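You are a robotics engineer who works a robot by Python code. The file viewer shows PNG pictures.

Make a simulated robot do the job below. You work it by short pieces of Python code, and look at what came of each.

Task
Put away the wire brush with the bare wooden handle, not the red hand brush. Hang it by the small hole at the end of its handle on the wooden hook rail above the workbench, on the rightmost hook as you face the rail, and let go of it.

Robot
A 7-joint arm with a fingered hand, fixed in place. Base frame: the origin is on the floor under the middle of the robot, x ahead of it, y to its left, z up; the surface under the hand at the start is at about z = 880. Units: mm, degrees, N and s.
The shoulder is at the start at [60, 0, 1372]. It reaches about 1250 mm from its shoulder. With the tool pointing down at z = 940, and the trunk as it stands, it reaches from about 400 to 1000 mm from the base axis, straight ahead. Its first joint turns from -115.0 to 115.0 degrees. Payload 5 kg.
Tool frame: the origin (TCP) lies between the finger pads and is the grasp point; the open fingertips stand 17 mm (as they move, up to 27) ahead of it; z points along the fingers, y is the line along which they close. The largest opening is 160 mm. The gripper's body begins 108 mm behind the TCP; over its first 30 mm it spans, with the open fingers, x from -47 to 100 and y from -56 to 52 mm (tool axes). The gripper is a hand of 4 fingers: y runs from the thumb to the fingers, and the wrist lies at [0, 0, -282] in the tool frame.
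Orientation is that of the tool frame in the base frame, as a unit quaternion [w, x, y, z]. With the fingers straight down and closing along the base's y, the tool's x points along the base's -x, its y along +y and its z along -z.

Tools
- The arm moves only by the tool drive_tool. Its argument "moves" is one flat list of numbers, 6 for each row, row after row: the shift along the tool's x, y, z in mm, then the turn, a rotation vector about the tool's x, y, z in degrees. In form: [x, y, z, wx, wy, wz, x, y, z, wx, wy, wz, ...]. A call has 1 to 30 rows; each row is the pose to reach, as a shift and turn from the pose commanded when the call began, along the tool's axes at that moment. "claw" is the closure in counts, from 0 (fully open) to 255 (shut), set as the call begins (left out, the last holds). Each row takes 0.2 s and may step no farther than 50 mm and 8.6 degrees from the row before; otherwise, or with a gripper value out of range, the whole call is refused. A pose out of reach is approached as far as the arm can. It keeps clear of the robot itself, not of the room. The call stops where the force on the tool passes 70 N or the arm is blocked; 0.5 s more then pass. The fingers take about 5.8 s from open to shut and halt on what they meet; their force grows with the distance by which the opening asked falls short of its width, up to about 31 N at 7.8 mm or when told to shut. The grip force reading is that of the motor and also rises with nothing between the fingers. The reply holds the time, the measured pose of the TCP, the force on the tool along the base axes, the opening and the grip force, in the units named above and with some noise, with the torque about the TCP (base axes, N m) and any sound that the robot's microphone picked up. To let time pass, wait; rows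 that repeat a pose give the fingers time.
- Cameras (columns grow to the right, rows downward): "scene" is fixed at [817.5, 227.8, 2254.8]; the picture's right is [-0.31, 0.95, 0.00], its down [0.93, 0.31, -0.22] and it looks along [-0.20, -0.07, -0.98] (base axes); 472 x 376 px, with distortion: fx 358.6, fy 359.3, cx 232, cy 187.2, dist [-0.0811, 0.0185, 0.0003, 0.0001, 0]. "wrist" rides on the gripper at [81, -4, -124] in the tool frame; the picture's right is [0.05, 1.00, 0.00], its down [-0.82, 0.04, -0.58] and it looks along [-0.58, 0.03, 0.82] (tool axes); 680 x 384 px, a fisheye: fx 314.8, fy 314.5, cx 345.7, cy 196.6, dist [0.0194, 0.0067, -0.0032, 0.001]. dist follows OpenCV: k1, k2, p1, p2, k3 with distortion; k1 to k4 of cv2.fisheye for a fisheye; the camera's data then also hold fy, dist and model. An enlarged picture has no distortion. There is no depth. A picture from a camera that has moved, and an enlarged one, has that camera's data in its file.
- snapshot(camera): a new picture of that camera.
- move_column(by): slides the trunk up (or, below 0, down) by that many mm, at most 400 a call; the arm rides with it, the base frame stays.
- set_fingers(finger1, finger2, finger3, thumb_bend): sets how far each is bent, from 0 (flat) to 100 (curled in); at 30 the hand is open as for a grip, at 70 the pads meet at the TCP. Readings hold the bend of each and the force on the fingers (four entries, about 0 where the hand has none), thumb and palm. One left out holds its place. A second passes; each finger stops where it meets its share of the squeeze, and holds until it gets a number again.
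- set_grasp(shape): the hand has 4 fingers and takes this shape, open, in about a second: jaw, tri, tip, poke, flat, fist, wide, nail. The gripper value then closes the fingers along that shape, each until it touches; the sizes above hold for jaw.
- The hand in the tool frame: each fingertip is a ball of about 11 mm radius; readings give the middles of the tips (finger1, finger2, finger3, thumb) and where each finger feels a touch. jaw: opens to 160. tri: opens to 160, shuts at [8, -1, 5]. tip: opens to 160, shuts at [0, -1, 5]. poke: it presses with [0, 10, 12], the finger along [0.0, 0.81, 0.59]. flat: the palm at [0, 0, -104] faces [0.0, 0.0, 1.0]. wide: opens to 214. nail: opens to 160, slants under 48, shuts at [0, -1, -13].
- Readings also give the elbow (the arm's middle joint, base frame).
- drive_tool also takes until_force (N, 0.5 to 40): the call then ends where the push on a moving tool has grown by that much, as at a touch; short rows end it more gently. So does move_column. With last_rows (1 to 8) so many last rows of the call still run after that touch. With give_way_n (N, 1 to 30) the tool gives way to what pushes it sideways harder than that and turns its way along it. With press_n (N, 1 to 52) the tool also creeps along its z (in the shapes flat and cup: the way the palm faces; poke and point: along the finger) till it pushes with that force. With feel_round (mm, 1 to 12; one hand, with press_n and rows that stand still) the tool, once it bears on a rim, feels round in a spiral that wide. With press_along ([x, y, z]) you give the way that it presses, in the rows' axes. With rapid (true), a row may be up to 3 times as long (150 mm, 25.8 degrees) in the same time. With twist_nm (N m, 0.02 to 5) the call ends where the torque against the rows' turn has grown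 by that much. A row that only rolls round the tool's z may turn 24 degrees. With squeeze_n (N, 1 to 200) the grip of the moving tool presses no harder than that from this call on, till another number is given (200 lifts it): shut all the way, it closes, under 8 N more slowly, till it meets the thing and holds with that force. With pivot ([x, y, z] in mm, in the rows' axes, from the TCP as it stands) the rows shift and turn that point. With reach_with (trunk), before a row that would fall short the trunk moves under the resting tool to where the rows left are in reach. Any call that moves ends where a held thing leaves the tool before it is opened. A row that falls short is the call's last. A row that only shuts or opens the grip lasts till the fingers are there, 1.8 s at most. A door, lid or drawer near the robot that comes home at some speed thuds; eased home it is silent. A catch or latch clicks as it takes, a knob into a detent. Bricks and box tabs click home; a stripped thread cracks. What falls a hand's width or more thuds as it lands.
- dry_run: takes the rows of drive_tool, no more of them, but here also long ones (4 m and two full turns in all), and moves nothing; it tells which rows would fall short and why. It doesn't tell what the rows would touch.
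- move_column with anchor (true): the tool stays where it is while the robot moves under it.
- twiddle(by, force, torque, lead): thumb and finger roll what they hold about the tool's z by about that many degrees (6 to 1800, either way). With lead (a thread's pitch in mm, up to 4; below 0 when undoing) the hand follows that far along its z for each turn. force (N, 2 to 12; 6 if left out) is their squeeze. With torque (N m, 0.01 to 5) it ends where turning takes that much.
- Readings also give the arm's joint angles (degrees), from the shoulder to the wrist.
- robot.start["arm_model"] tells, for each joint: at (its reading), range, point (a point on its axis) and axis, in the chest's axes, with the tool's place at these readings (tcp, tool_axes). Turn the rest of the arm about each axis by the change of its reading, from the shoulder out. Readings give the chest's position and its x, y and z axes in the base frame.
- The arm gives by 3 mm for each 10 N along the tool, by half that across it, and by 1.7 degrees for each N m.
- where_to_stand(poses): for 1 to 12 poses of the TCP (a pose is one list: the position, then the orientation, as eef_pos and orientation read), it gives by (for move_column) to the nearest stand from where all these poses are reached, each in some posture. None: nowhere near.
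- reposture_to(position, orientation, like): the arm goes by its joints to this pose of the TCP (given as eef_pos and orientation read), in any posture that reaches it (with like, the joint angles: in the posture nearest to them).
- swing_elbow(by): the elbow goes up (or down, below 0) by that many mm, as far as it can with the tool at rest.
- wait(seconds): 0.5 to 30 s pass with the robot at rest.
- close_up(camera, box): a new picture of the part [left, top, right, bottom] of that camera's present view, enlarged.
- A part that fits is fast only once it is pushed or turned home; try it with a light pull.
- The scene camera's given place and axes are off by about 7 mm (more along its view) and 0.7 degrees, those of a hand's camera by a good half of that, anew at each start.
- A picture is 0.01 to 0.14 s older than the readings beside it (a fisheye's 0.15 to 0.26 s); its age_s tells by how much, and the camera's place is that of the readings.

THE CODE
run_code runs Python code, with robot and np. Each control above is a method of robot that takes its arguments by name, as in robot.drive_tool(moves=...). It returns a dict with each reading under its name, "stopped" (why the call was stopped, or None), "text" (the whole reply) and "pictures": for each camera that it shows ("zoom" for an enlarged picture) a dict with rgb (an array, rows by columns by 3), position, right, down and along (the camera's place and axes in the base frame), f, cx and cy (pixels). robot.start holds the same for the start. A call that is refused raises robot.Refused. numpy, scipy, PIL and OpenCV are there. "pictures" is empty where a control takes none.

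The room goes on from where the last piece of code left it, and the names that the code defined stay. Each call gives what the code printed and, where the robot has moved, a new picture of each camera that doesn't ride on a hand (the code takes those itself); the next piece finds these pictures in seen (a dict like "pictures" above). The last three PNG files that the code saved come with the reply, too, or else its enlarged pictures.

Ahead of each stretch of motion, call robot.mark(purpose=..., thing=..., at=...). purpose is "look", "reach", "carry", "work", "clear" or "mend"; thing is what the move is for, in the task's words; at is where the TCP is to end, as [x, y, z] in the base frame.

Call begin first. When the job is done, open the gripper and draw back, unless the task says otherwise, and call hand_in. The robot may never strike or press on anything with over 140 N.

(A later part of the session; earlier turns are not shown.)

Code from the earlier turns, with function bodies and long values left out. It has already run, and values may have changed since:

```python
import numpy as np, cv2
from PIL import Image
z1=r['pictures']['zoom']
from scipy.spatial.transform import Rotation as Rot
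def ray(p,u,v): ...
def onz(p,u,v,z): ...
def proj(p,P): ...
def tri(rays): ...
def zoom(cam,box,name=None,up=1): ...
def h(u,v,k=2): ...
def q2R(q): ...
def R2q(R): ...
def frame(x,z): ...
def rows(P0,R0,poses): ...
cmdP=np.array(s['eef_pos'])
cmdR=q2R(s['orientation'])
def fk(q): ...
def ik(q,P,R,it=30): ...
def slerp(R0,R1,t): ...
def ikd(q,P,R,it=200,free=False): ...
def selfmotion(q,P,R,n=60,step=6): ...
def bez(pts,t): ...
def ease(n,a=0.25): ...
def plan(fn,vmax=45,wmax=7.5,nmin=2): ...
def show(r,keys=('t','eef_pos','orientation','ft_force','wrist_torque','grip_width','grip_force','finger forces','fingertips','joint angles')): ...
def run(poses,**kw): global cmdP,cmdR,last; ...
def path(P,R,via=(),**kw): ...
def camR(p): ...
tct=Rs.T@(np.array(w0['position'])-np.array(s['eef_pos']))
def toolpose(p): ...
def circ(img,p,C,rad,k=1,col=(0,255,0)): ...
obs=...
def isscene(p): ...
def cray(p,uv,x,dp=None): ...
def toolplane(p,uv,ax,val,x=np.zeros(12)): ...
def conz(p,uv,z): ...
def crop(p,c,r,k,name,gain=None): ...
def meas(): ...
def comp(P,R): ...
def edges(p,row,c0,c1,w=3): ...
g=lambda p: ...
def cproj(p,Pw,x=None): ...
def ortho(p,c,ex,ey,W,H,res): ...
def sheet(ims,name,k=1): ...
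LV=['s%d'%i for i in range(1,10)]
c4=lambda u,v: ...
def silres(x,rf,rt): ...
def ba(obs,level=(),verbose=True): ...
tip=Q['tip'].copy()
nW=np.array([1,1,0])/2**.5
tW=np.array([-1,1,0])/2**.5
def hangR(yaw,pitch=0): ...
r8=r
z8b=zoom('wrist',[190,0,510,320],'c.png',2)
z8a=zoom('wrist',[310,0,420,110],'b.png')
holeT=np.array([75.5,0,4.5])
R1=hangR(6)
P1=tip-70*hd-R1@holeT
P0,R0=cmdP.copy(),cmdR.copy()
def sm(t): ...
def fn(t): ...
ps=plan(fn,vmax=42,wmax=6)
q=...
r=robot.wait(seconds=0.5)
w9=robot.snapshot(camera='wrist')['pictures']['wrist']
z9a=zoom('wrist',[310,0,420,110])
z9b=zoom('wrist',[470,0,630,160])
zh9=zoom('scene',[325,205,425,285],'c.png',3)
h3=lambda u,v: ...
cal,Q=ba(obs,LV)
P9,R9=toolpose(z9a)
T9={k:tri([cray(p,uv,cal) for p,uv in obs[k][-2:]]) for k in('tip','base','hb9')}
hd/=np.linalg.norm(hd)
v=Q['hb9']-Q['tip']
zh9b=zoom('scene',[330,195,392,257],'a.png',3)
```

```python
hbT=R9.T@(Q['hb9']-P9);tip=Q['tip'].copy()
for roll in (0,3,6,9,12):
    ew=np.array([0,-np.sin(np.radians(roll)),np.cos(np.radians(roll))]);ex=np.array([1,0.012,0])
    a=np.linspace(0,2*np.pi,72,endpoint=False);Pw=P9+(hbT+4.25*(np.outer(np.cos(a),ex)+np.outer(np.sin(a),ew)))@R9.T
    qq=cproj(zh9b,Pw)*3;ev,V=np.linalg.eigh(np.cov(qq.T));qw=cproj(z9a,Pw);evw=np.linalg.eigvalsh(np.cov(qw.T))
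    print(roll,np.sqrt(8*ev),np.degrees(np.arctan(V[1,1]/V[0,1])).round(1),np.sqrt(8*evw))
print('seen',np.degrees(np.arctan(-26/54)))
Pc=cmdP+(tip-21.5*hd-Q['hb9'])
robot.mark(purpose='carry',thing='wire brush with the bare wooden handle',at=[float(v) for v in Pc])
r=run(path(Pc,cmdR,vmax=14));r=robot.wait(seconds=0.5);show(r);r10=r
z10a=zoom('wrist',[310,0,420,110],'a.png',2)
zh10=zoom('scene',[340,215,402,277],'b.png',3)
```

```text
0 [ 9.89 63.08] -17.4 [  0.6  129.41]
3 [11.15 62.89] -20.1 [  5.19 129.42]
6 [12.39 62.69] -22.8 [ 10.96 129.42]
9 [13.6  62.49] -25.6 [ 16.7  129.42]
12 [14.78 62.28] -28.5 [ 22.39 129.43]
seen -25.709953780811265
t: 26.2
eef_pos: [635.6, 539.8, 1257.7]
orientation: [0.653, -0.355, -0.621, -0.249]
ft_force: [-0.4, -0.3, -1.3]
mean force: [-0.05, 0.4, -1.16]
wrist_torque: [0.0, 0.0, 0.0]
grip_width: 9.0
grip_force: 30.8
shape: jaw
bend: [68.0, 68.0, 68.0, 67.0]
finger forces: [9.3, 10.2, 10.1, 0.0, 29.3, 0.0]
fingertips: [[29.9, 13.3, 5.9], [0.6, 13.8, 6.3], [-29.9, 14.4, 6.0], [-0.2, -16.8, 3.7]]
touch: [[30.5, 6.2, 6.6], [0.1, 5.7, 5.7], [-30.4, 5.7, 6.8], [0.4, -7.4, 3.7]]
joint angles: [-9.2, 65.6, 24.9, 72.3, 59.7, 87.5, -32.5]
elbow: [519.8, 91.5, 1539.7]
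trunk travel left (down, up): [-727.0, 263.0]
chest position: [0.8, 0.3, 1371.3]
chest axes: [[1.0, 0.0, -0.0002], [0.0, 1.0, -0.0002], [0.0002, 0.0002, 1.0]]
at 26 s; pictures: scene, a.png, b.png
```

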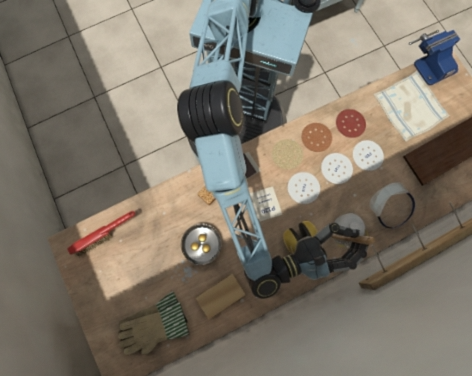

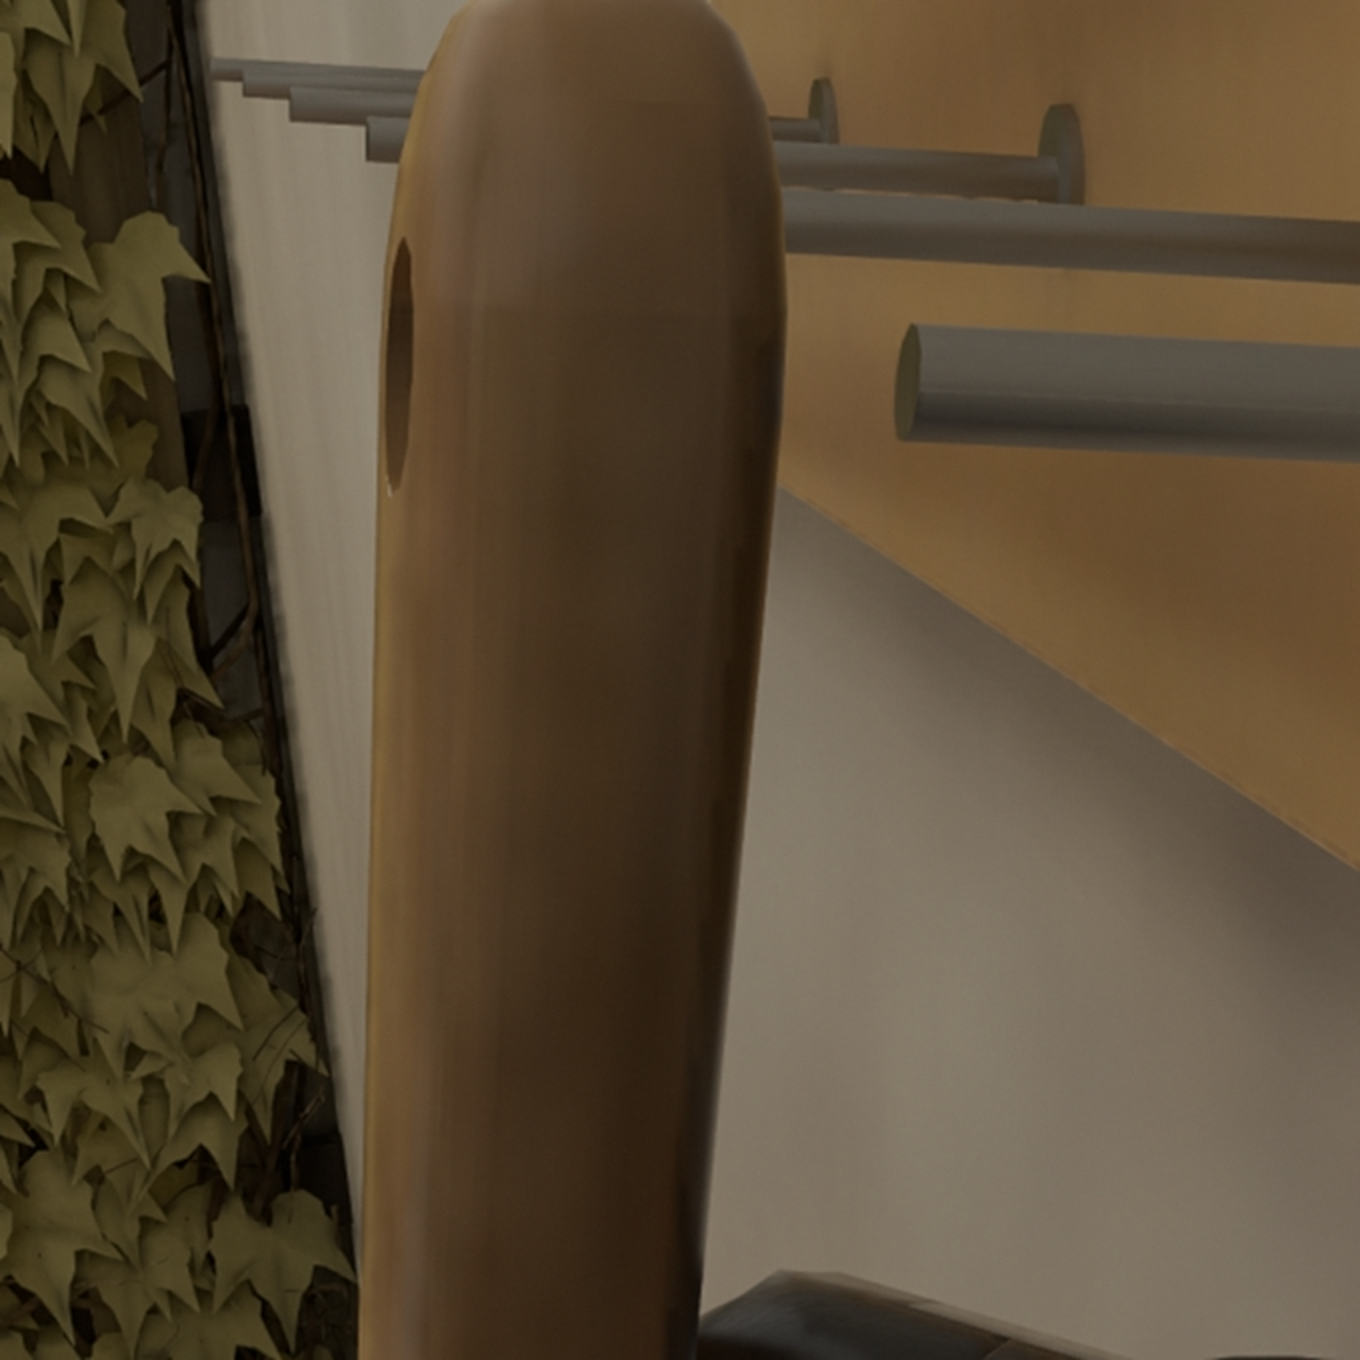

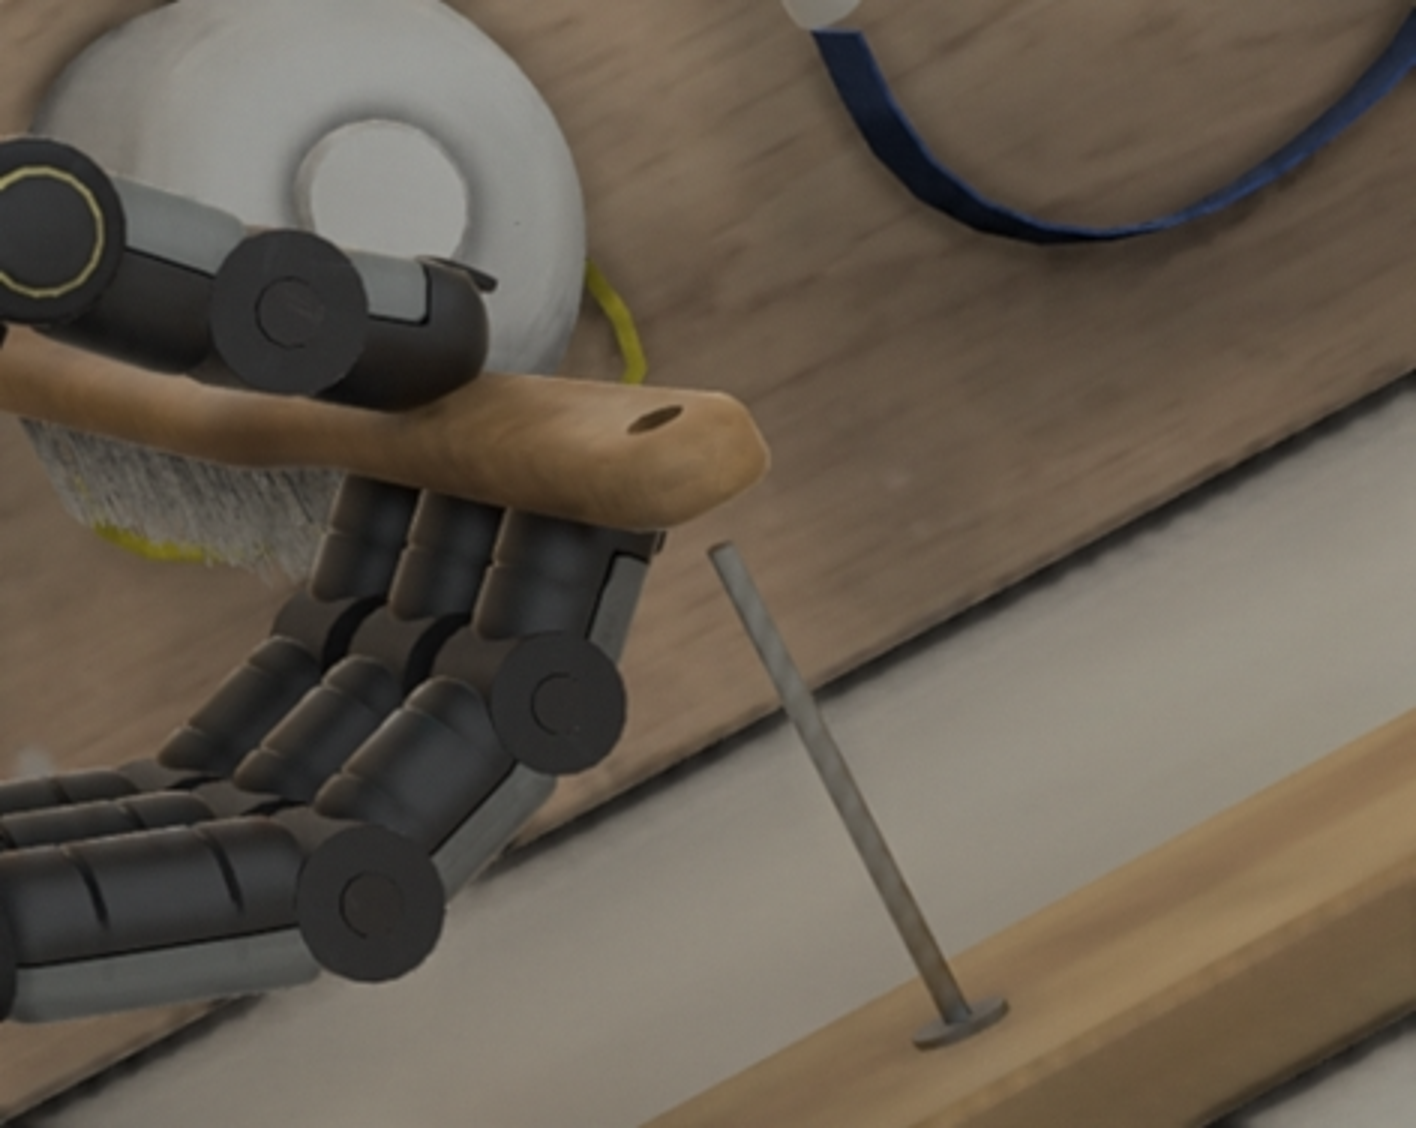

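```python
P10,R10=toolpose(z10a)
tp,e1=tri([cray(zh10,h3(720,547),cal),cray(z10a,h(908,382),cal)]);hb,e2=tri([cray(zh10,h3(654,419.5),cal),cray(z10a,h(399,366),cal)])
print(tp,e1,hb,e2,R10.T@(hb-P10),'hole rel hook',hangR(0).T@(hb-tp))
jm=R10.T@(tri([cray(zh10,h3(371,905),cal),(P10+R10@(tct+cal[:3]),R10@toolpose(z8b)[1].T@cray(z8b,h(1251,742),cal)[1])])[0]-P10)
jd=R10.T@(tri([cray(zh10,h3(558,703),cal),(P10+R10@(tct+cal[:3]),R10@toolpose(z8b)[1].T@cray(z8b,h(968,588),cal)[1])])[0]-P10)
print('joints',jm,jd,'r',74/3/zh10['f']*((tp-zh10['position'])@zh10['along']))
hcT=R10.T@(hb-P10)+7.2*np.array([0,np.cos(.13),np.sin(.13)])
nface=(Q['screw']@nW+Q['base']@nW)/2+1.0;print('face',Q['screw']@nW,Q['base']@nW,Q['cornBot']@nW,'tip',tp@nW)
def pose_s(sd,dyaw):
    R=R10@Rot.from_rotvec(np.radians([-dyaw,0,0])).as_matrix();return tp+sd*hd-R@hcT,R
for sd,dy in ((25,0),(25,9),(28,9),(30,9)):
    P,R=pose_s(sd,dy)
    print(sd,dy,[round(nface-(P+R@j)@nW-11.5,1) for j in (jm,jd)],[(P+R@(j-[30,0,0]))[2].round() for j in (jm,jd)])
```

```text
[ 651.    561.38 1330.9 ] [0.68, 0.68] [ 636.94  547.02 1333.83] [0.71, 0.71] [75.89 -6.72  4.  ] hole rel hook [ -0.28 -20.31  -0.17]
joints [ 40.28  52.24 -47.96] [ 39.96  35.11 -10.1 ] r 10.645833939982825
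face 932.2783838014894 931.6044777243777 934.5786682028736 tip 857.2843774377629
25 0 [np.float64(-0.6), np.float64(12.5)] [np.float64(1255.0), np.float64(1257.0)]
25 9 [np.float64(8.9), np.float64(15.8)] [np.float64(1257.0), np.float64(1257.0)]
28 9 [np.float64(5.9), np.float64(12.8)] [np.float64(1256.0), np.float64(1257.0)]
30 9 [np.float64(4.0), np.float64(10.9)] [np.float64(1256.0), np.float64(1257.0)]
at 26 s; pictures: none, as the robot has not moved
```

```python
dP=cmdP-P10;dR=R10.T@cmdR
def cpose(sd,dy):
    P,R=pose_s(sd,dy);return P+dP,R@dR
ss=[-10,-6.5,-3,1,5,9,13,17,20.5,23.5,25.7,27]
ps=[cpose(sd,11*sm((sd-3)/25)/sm(24/25)) for sd in ss]
robot.mark(purpose='carry',thing='wire brush with the bare wooden handle',at=[float(v) for v in ps[-1][0]])
r=run(ps,until_force=4);show(r);r11=r
z11a=zoom('wrist',[250,0,450,130],'a.png',2)
zh11=zoom('scene',[335,225,410,300],'b.png',3)
```

```text
t: 29.1
eef_pos: [662.4, 567.4, 1252.0]
orientation: [0.618, -0.418, -0.591, -0.306]
ft_force: [0.8, -1.0, -1.4]
wrist_torque: [0.01, -0.02, 0.01]
grip_width: 9.1
grip_force: 30.8
shape: jaw
bend: [68.0, 68.0, 69.0, 67.0]
finger forces: [9.5, 10.0, 10.7, 0.0, 30.1, 0.0]
fingertips: [[29.9, 13.3, 5.9], [0.6, 13.8, 6.3], [-29.9, 14.4, 6.0], [-0.2, -16.8, 3.7]]
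touch: [[29.7, 6.0, 5.6], [-0.6, 5.5, 5.7], [-29.4, 5.8, 6.1], [-0.3, -8.4, 3.9]]
joint angles: [-8.9, 64.1, 24.9, 76.0, 66.7, 77.5, -35.0]
elbow: [516.4, 90.6, 1556.0]
joints allow a turn about the tool's z of: [210.0, -190.0]
trunk travel left (down, up): [-727.0, 263.0]
chest position: [0.9, 0.3, 1371.2]
chest axes: [[1.0, 0.0, -0.0002], [0.0, 1.0, -0.0002], [0.0002, 0.0002, 1.0]]
at 29 s; pictures: scene, a.png, b.png
```

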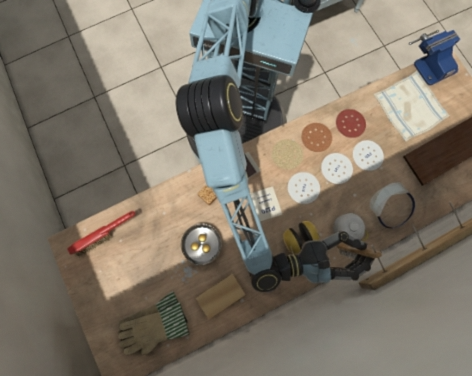

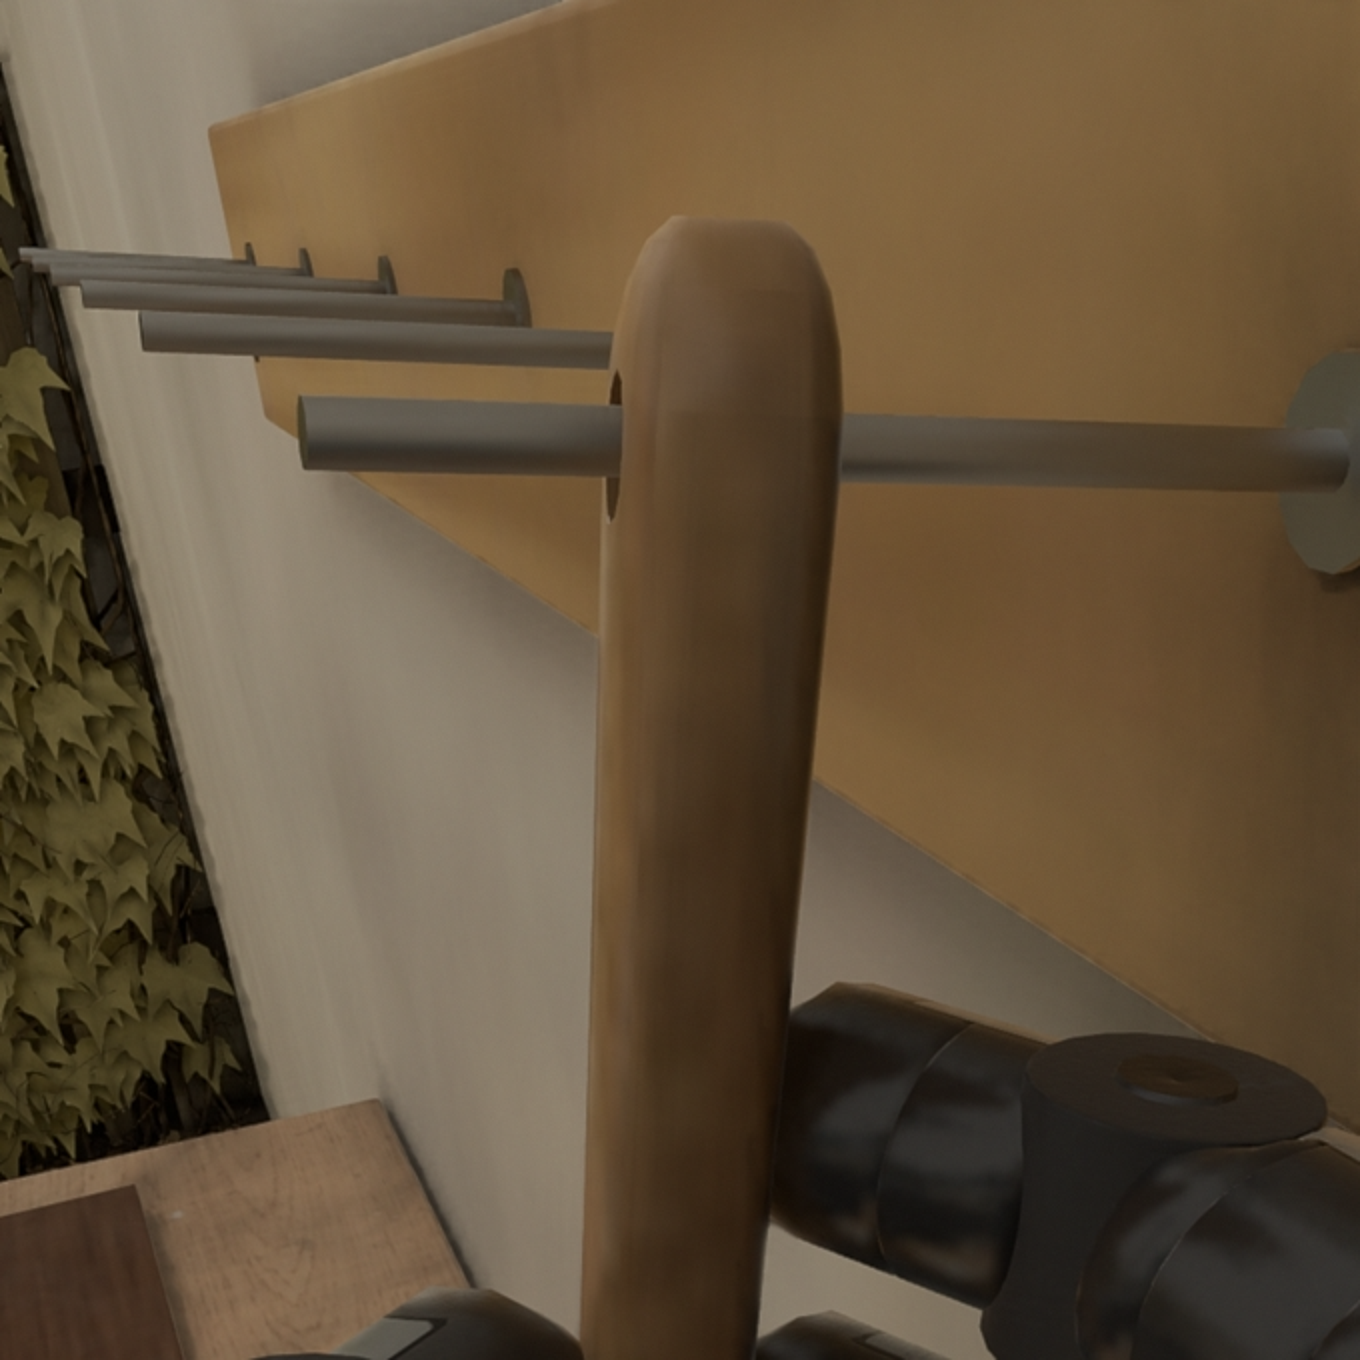

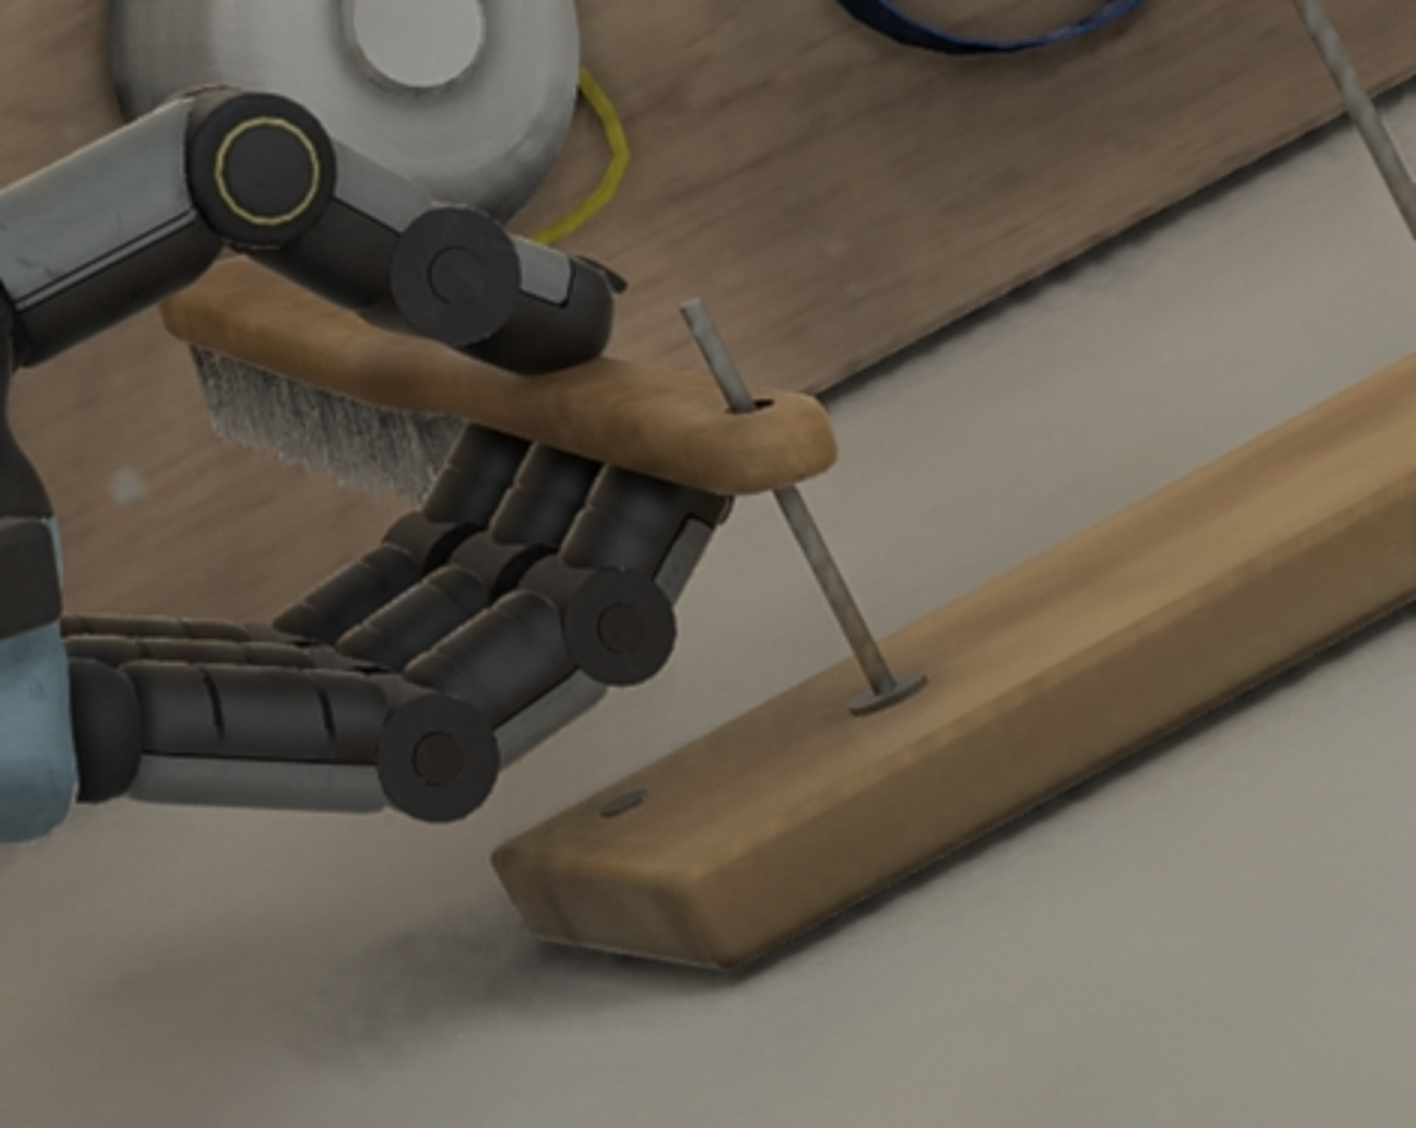

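```python
Pc=cmdP+3*hd-1.6*cmdR[:,0]
robot.mark(purpose='carry',thing='wire brush with the bare wooden handle',at=[float(v) for v in Pc])
r=run([((cmdP+Pc)/2,cmdR),(Pc,cmdR)],until_force=4);print(r['eef_pos'],r['ft_force'])
robot.mark(purpose='clear',thing='wire brush with the bare wooden handle',at=[float(v) for v in cmdP])
r=robot.set_fingers(finger1=63.5,finger2=61,finger3=58.5,thumb_bend=60);show(r)
z12a=zoom('wrist',[190,0,510,320],'a.png',2)
zh12=zoom('scene',[335,225,410,300],'b.png',3)
```

```text
[664.7, 568.4, 1250.1] [0.7, 0.7, 0.4]
t: 31.0
eef_pos: [664.9, 568.2, 1250.0]
orientation: [0.618, -0.418, -0.591, -0.307]
ft_force: [0.1, 0.2, 0.2]
mean force: [-0.15, 0.25, 0.08]
wrist_torque: [0.03, 0.0, 0.0]
grip_width: 49.5
grip_force: 0.0
shape: fingers
bend: [63.0, 61.0, 58.0, 60.0]
finger forces: [0.0, 0.1, 0.1, 0.0, 0.0, 0.1]
fingertips: [[30.2, 25.1, 5.8], [-0.1, 28.1, 5.9], [-30.5, 34.2, 5.9], [-0.7, -32.4, 4.0]]
joint angles: [-9.0, 64.4, 24.9, 75.5, 66.7, 77.6, -34.8]
elbow: [518.3, 88.8, 1552.2]
trunk travel left (down, up): [-727.0, 263.0]
chest position: [0.8, 0.3, 1371.2]
chest axes: [[1.0, 0.0, -0.0001], [0.0, 1.0, -0.0002], [0.0001, 0.0002, 1.0]]
at 32 s; pictures: scene, a.png, b.png
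```

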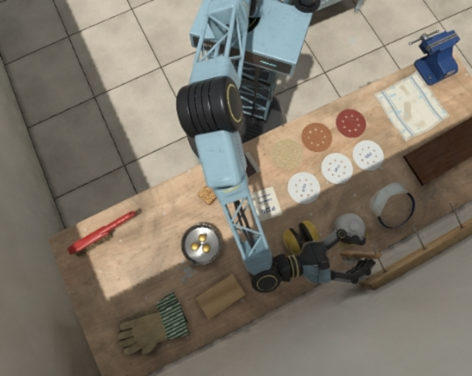

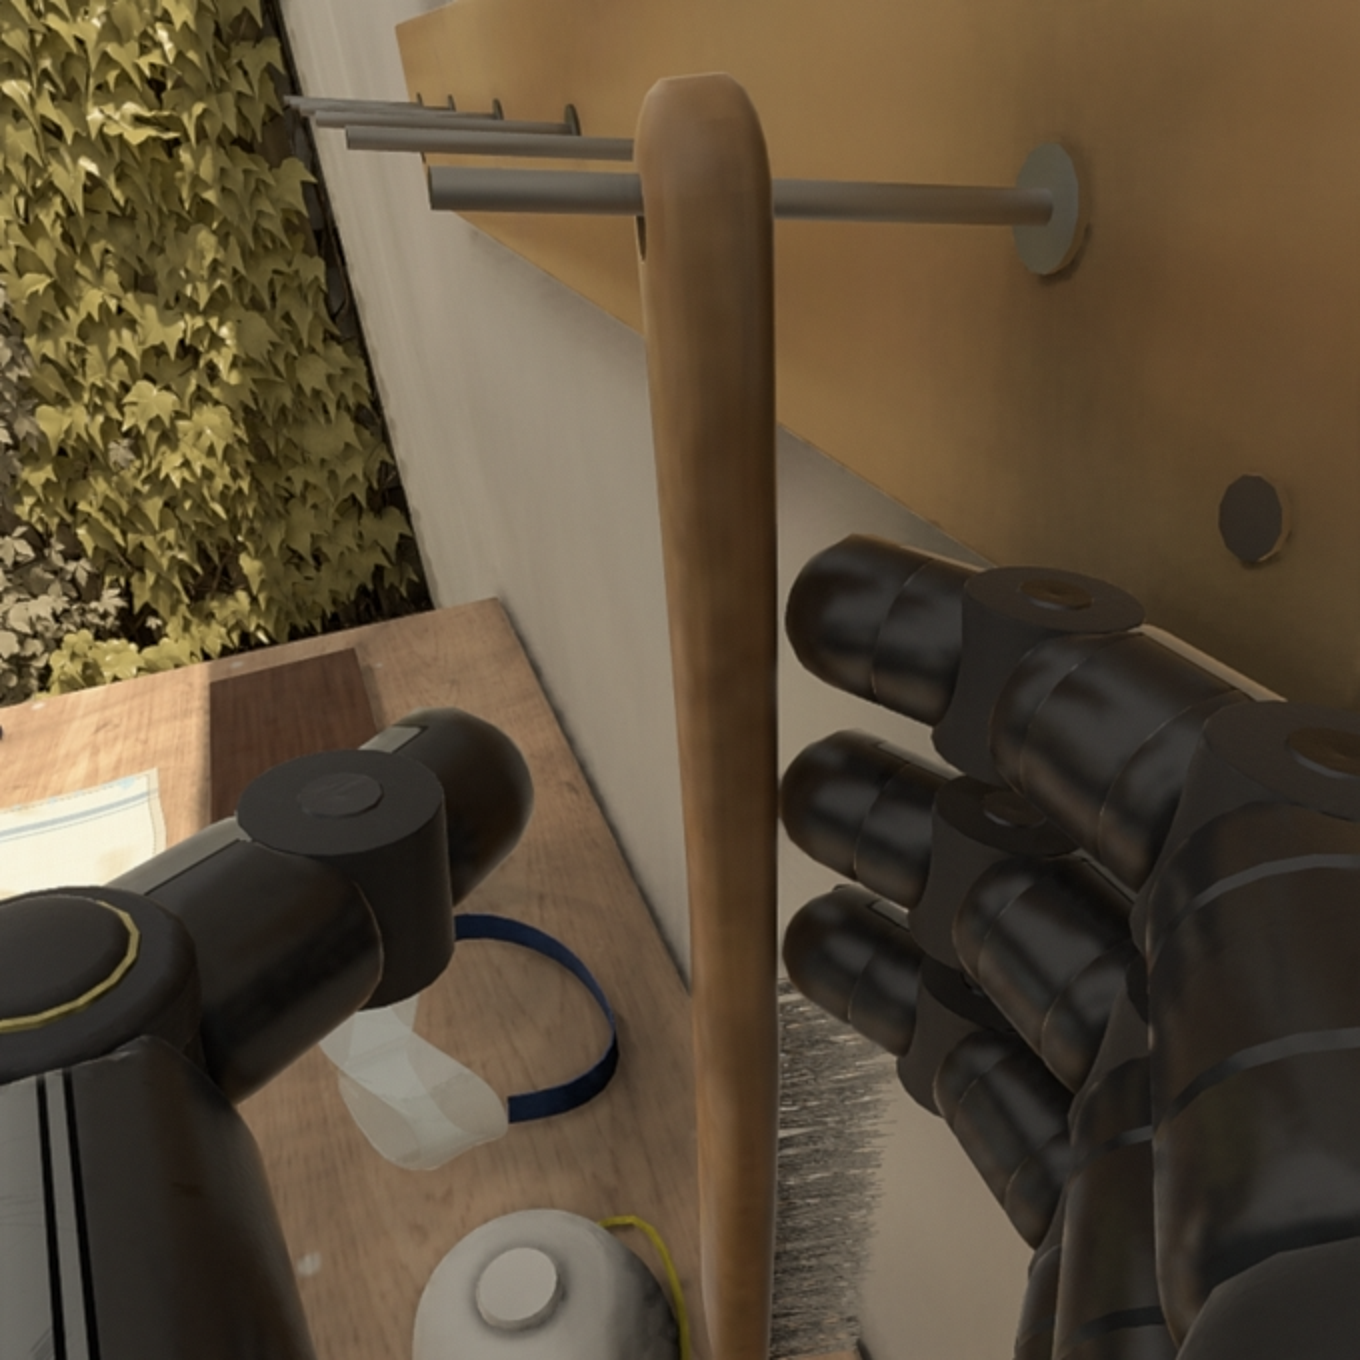

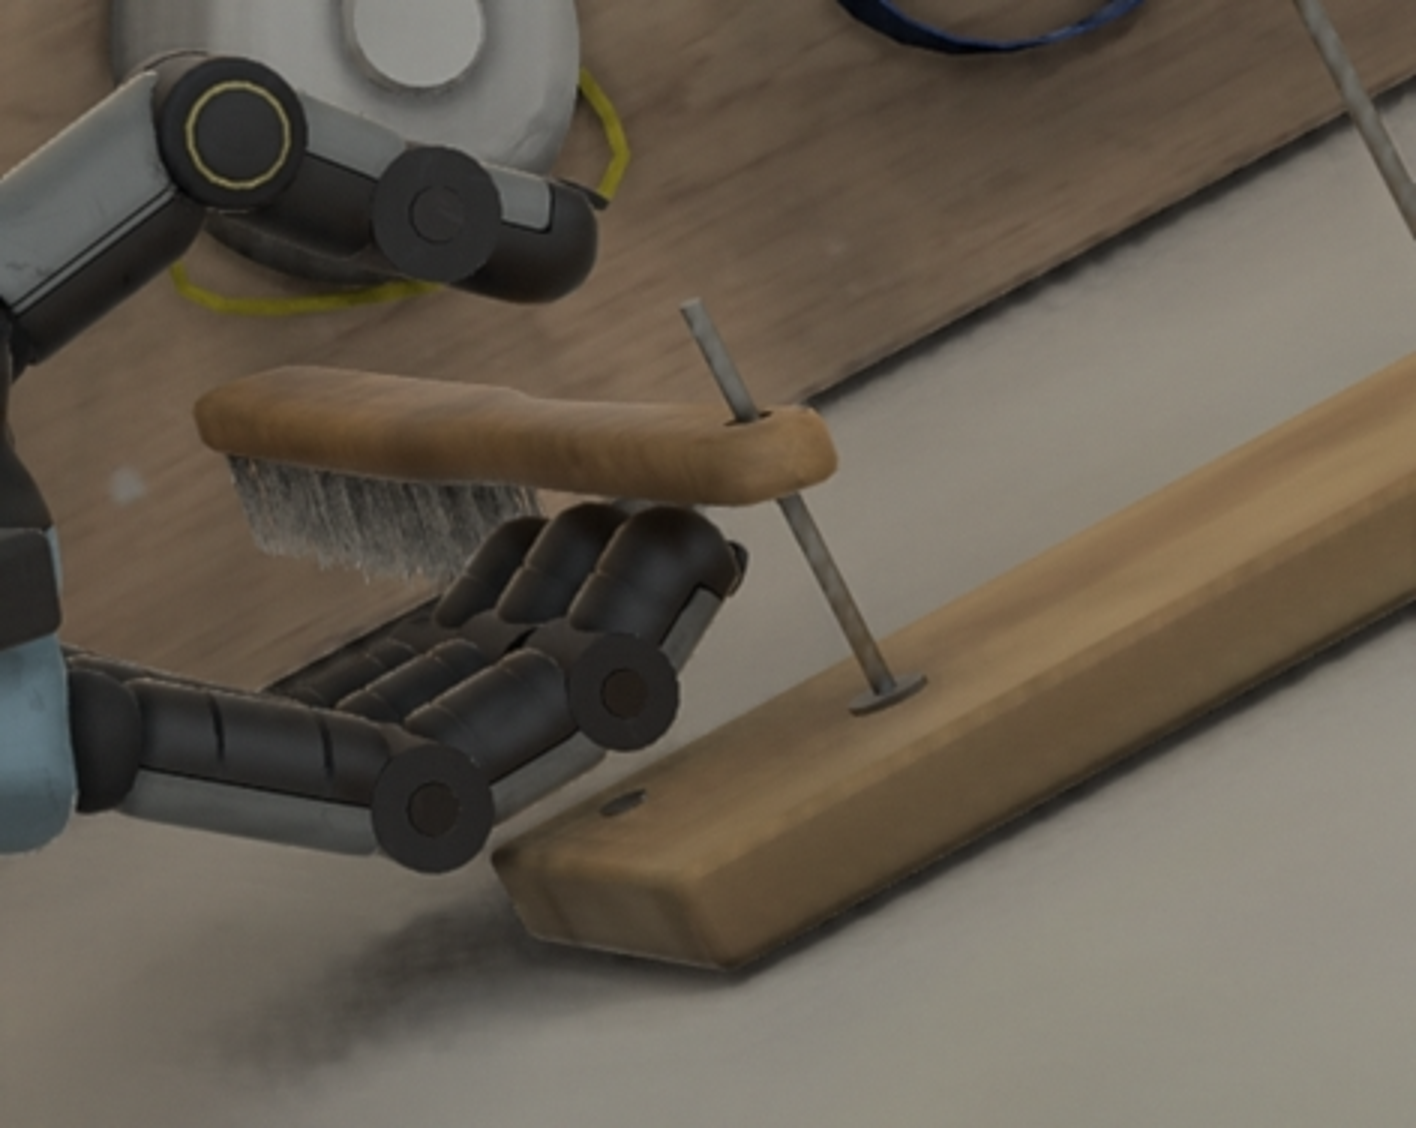

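```python
P0=cmdP.copy();Pm=P0-75*tW-22*nW;Pe=P0-150*tW-170*nW+[0,0,20]
robot.mark(purpose='clear',thing='wire brush with the bare wooden handle',at=[float(v) for v in Pe])
r=run(path(Pm,cmdR,via=[P0-35*tW-0.5*nW,P0-58*tW-2*nW],vmax=18));print(r['eef_pos'],r['ft_force'],r['finger forces'])
if not r['stopped']:
    r=run(path(Pe,cmdR,vmax=26),claw=0);show(r)
w13=robot.snapshot(camera='wrist')['pictures']['wrist']
Image.fromarray(w13['rgb']).resize((1360,768),Image.BICUBIC).save('a.png')
zh13=zoom('scene',[335,225,410,300],'b.png',2)
z1n=zoom('scene',[50,190,170,300]);sheet([z1['rgb'],z1n['rgb']],'c.png',2)
```

```text
[702.7, 500.5, 1249.2] [0.6, 0.6, -0.1] [0.0, 0.2, 0.0, 0.0, 0.0, 0.1]
t: 35.4
eef_pos: [651.3, 341.7, 1268.9]
orientation: [0.618, -0.417, -0.592, -0.305]
ft_force: [0.3, -0.4, 0.9]
wrist_torque: [-0.02, 0.0, 0.0]
grip_width: 159.0
grip_force: 0.0
shape: jaw
bend: [31.0, 31.0, 31.0, 31.0]
finger forces: [0.1, 0.0, 0.0, 0.0, 0.0, 0.0]
fingertips: [[29.7, 89.9, 7.6], [-0.2, 88.3, 7.6], [-30.3, 88.3, 7.3], [-0.1, -91.0, 4.6]]
joint angles: [6.9, 55.7, 20.9, 90.8, 59.8, 88.1, -42.3]
elbow: [492.9, -40.3, 1621.0]
joints allow a turn about the tool's z of: [220.0, -190.0]
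trunk travel left (down, up): [-727.0, 263.0]
chest position: [0.7, -0.0, 1371.2]
chest axes: [[1.0, 0.0001, 0.0], [-0.0001, 1.0, 0.0], [0.0, 0.0, 1.0]]
at 36 s; pictures: scene, a.png, b.png, c.png
```

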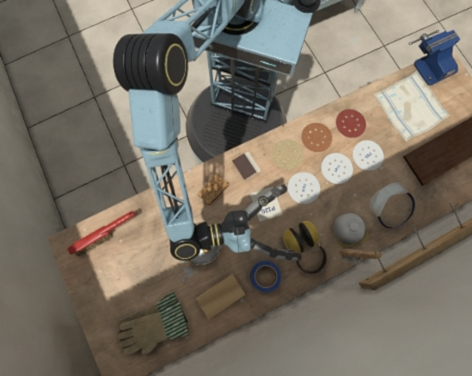

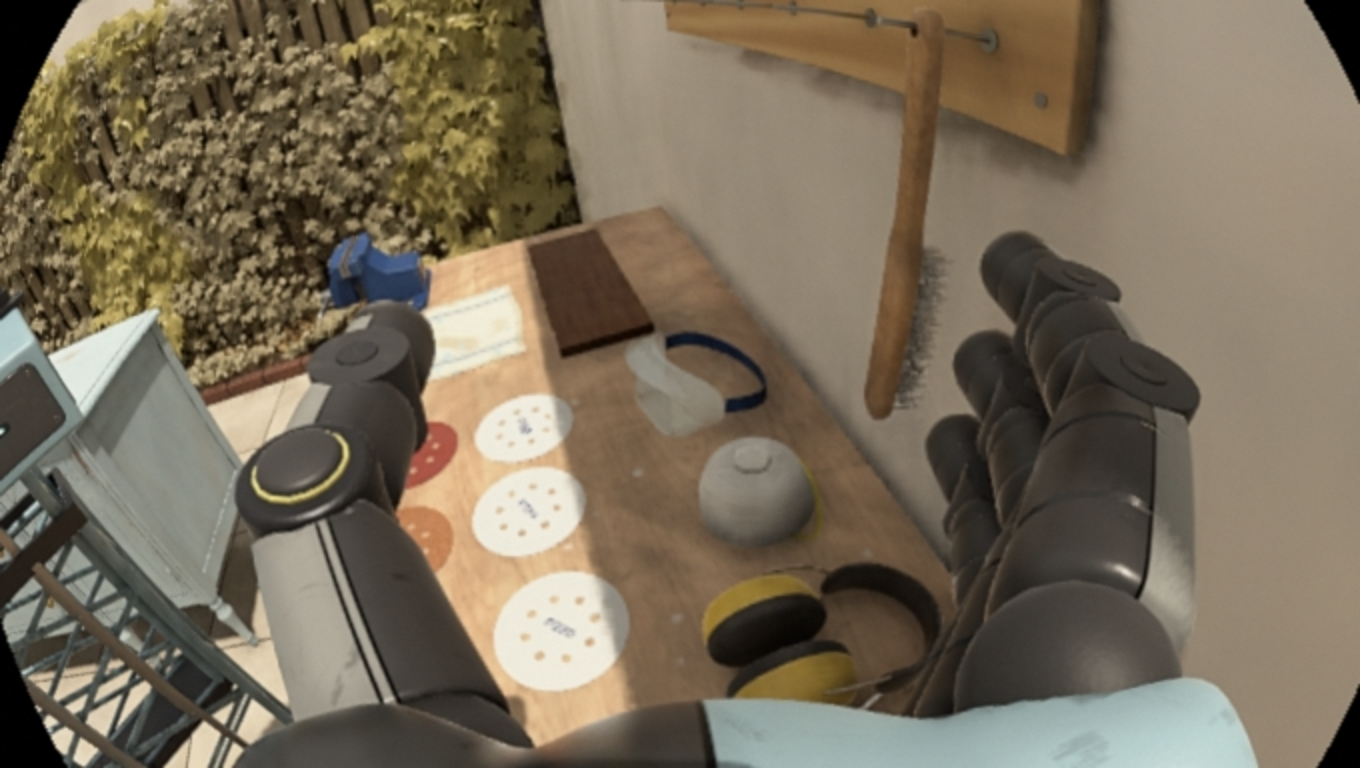

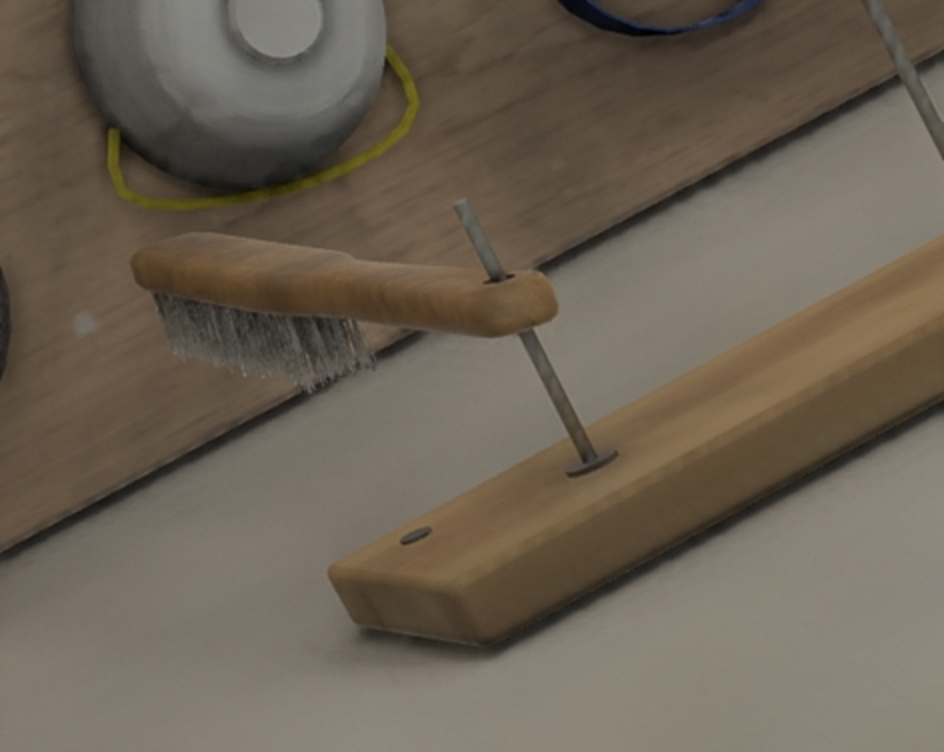

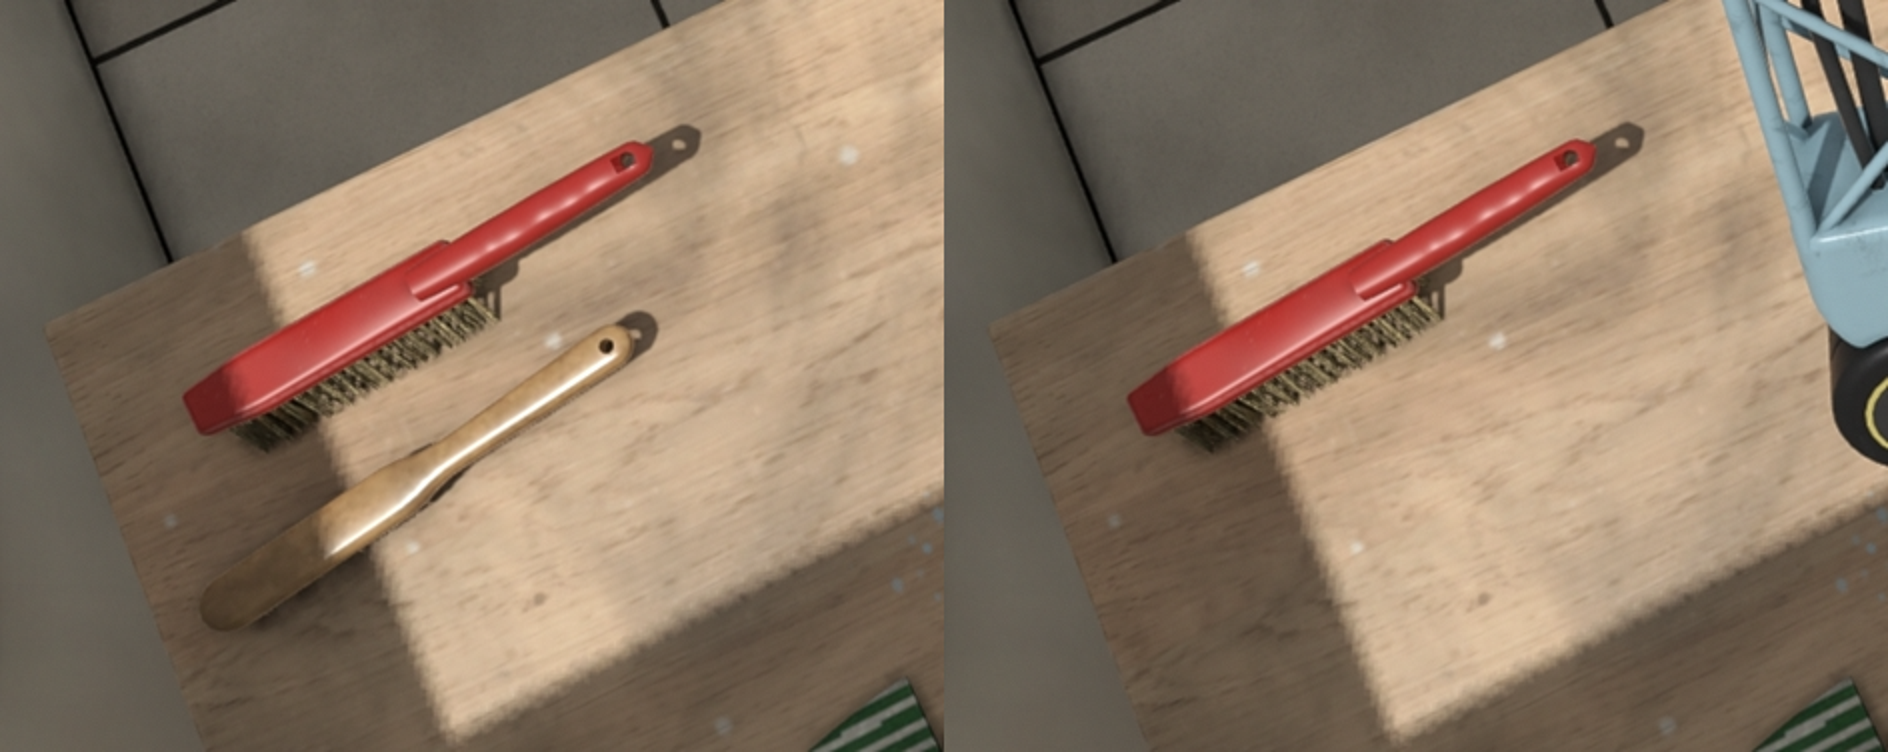

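```python
r=robot.wait(seconds=3);za=zoom('scene',[335,225,410,300])
r=robot.wait(seconds=0.6);zc=zoom('scene',[335,225,410,300])
Image.fromarray(np.dstack([g(zh13),g(za),g(zc)])).resize((1416,1128),Image.BICUBIC).save('a.png')
zoom('wrist',[400,0,560,220],'b.png')
print(r['text'][:120])
```

```text
t: 39.3
eef_pos: [651.4, 342.2, 1268.8]
orientation: [0.618, -0.418, -0.591, -0.306]
ft_force: [0.3, -0.8, 0.8]
mean for
at 39 s; pictures: scene, a.png, b.png
```

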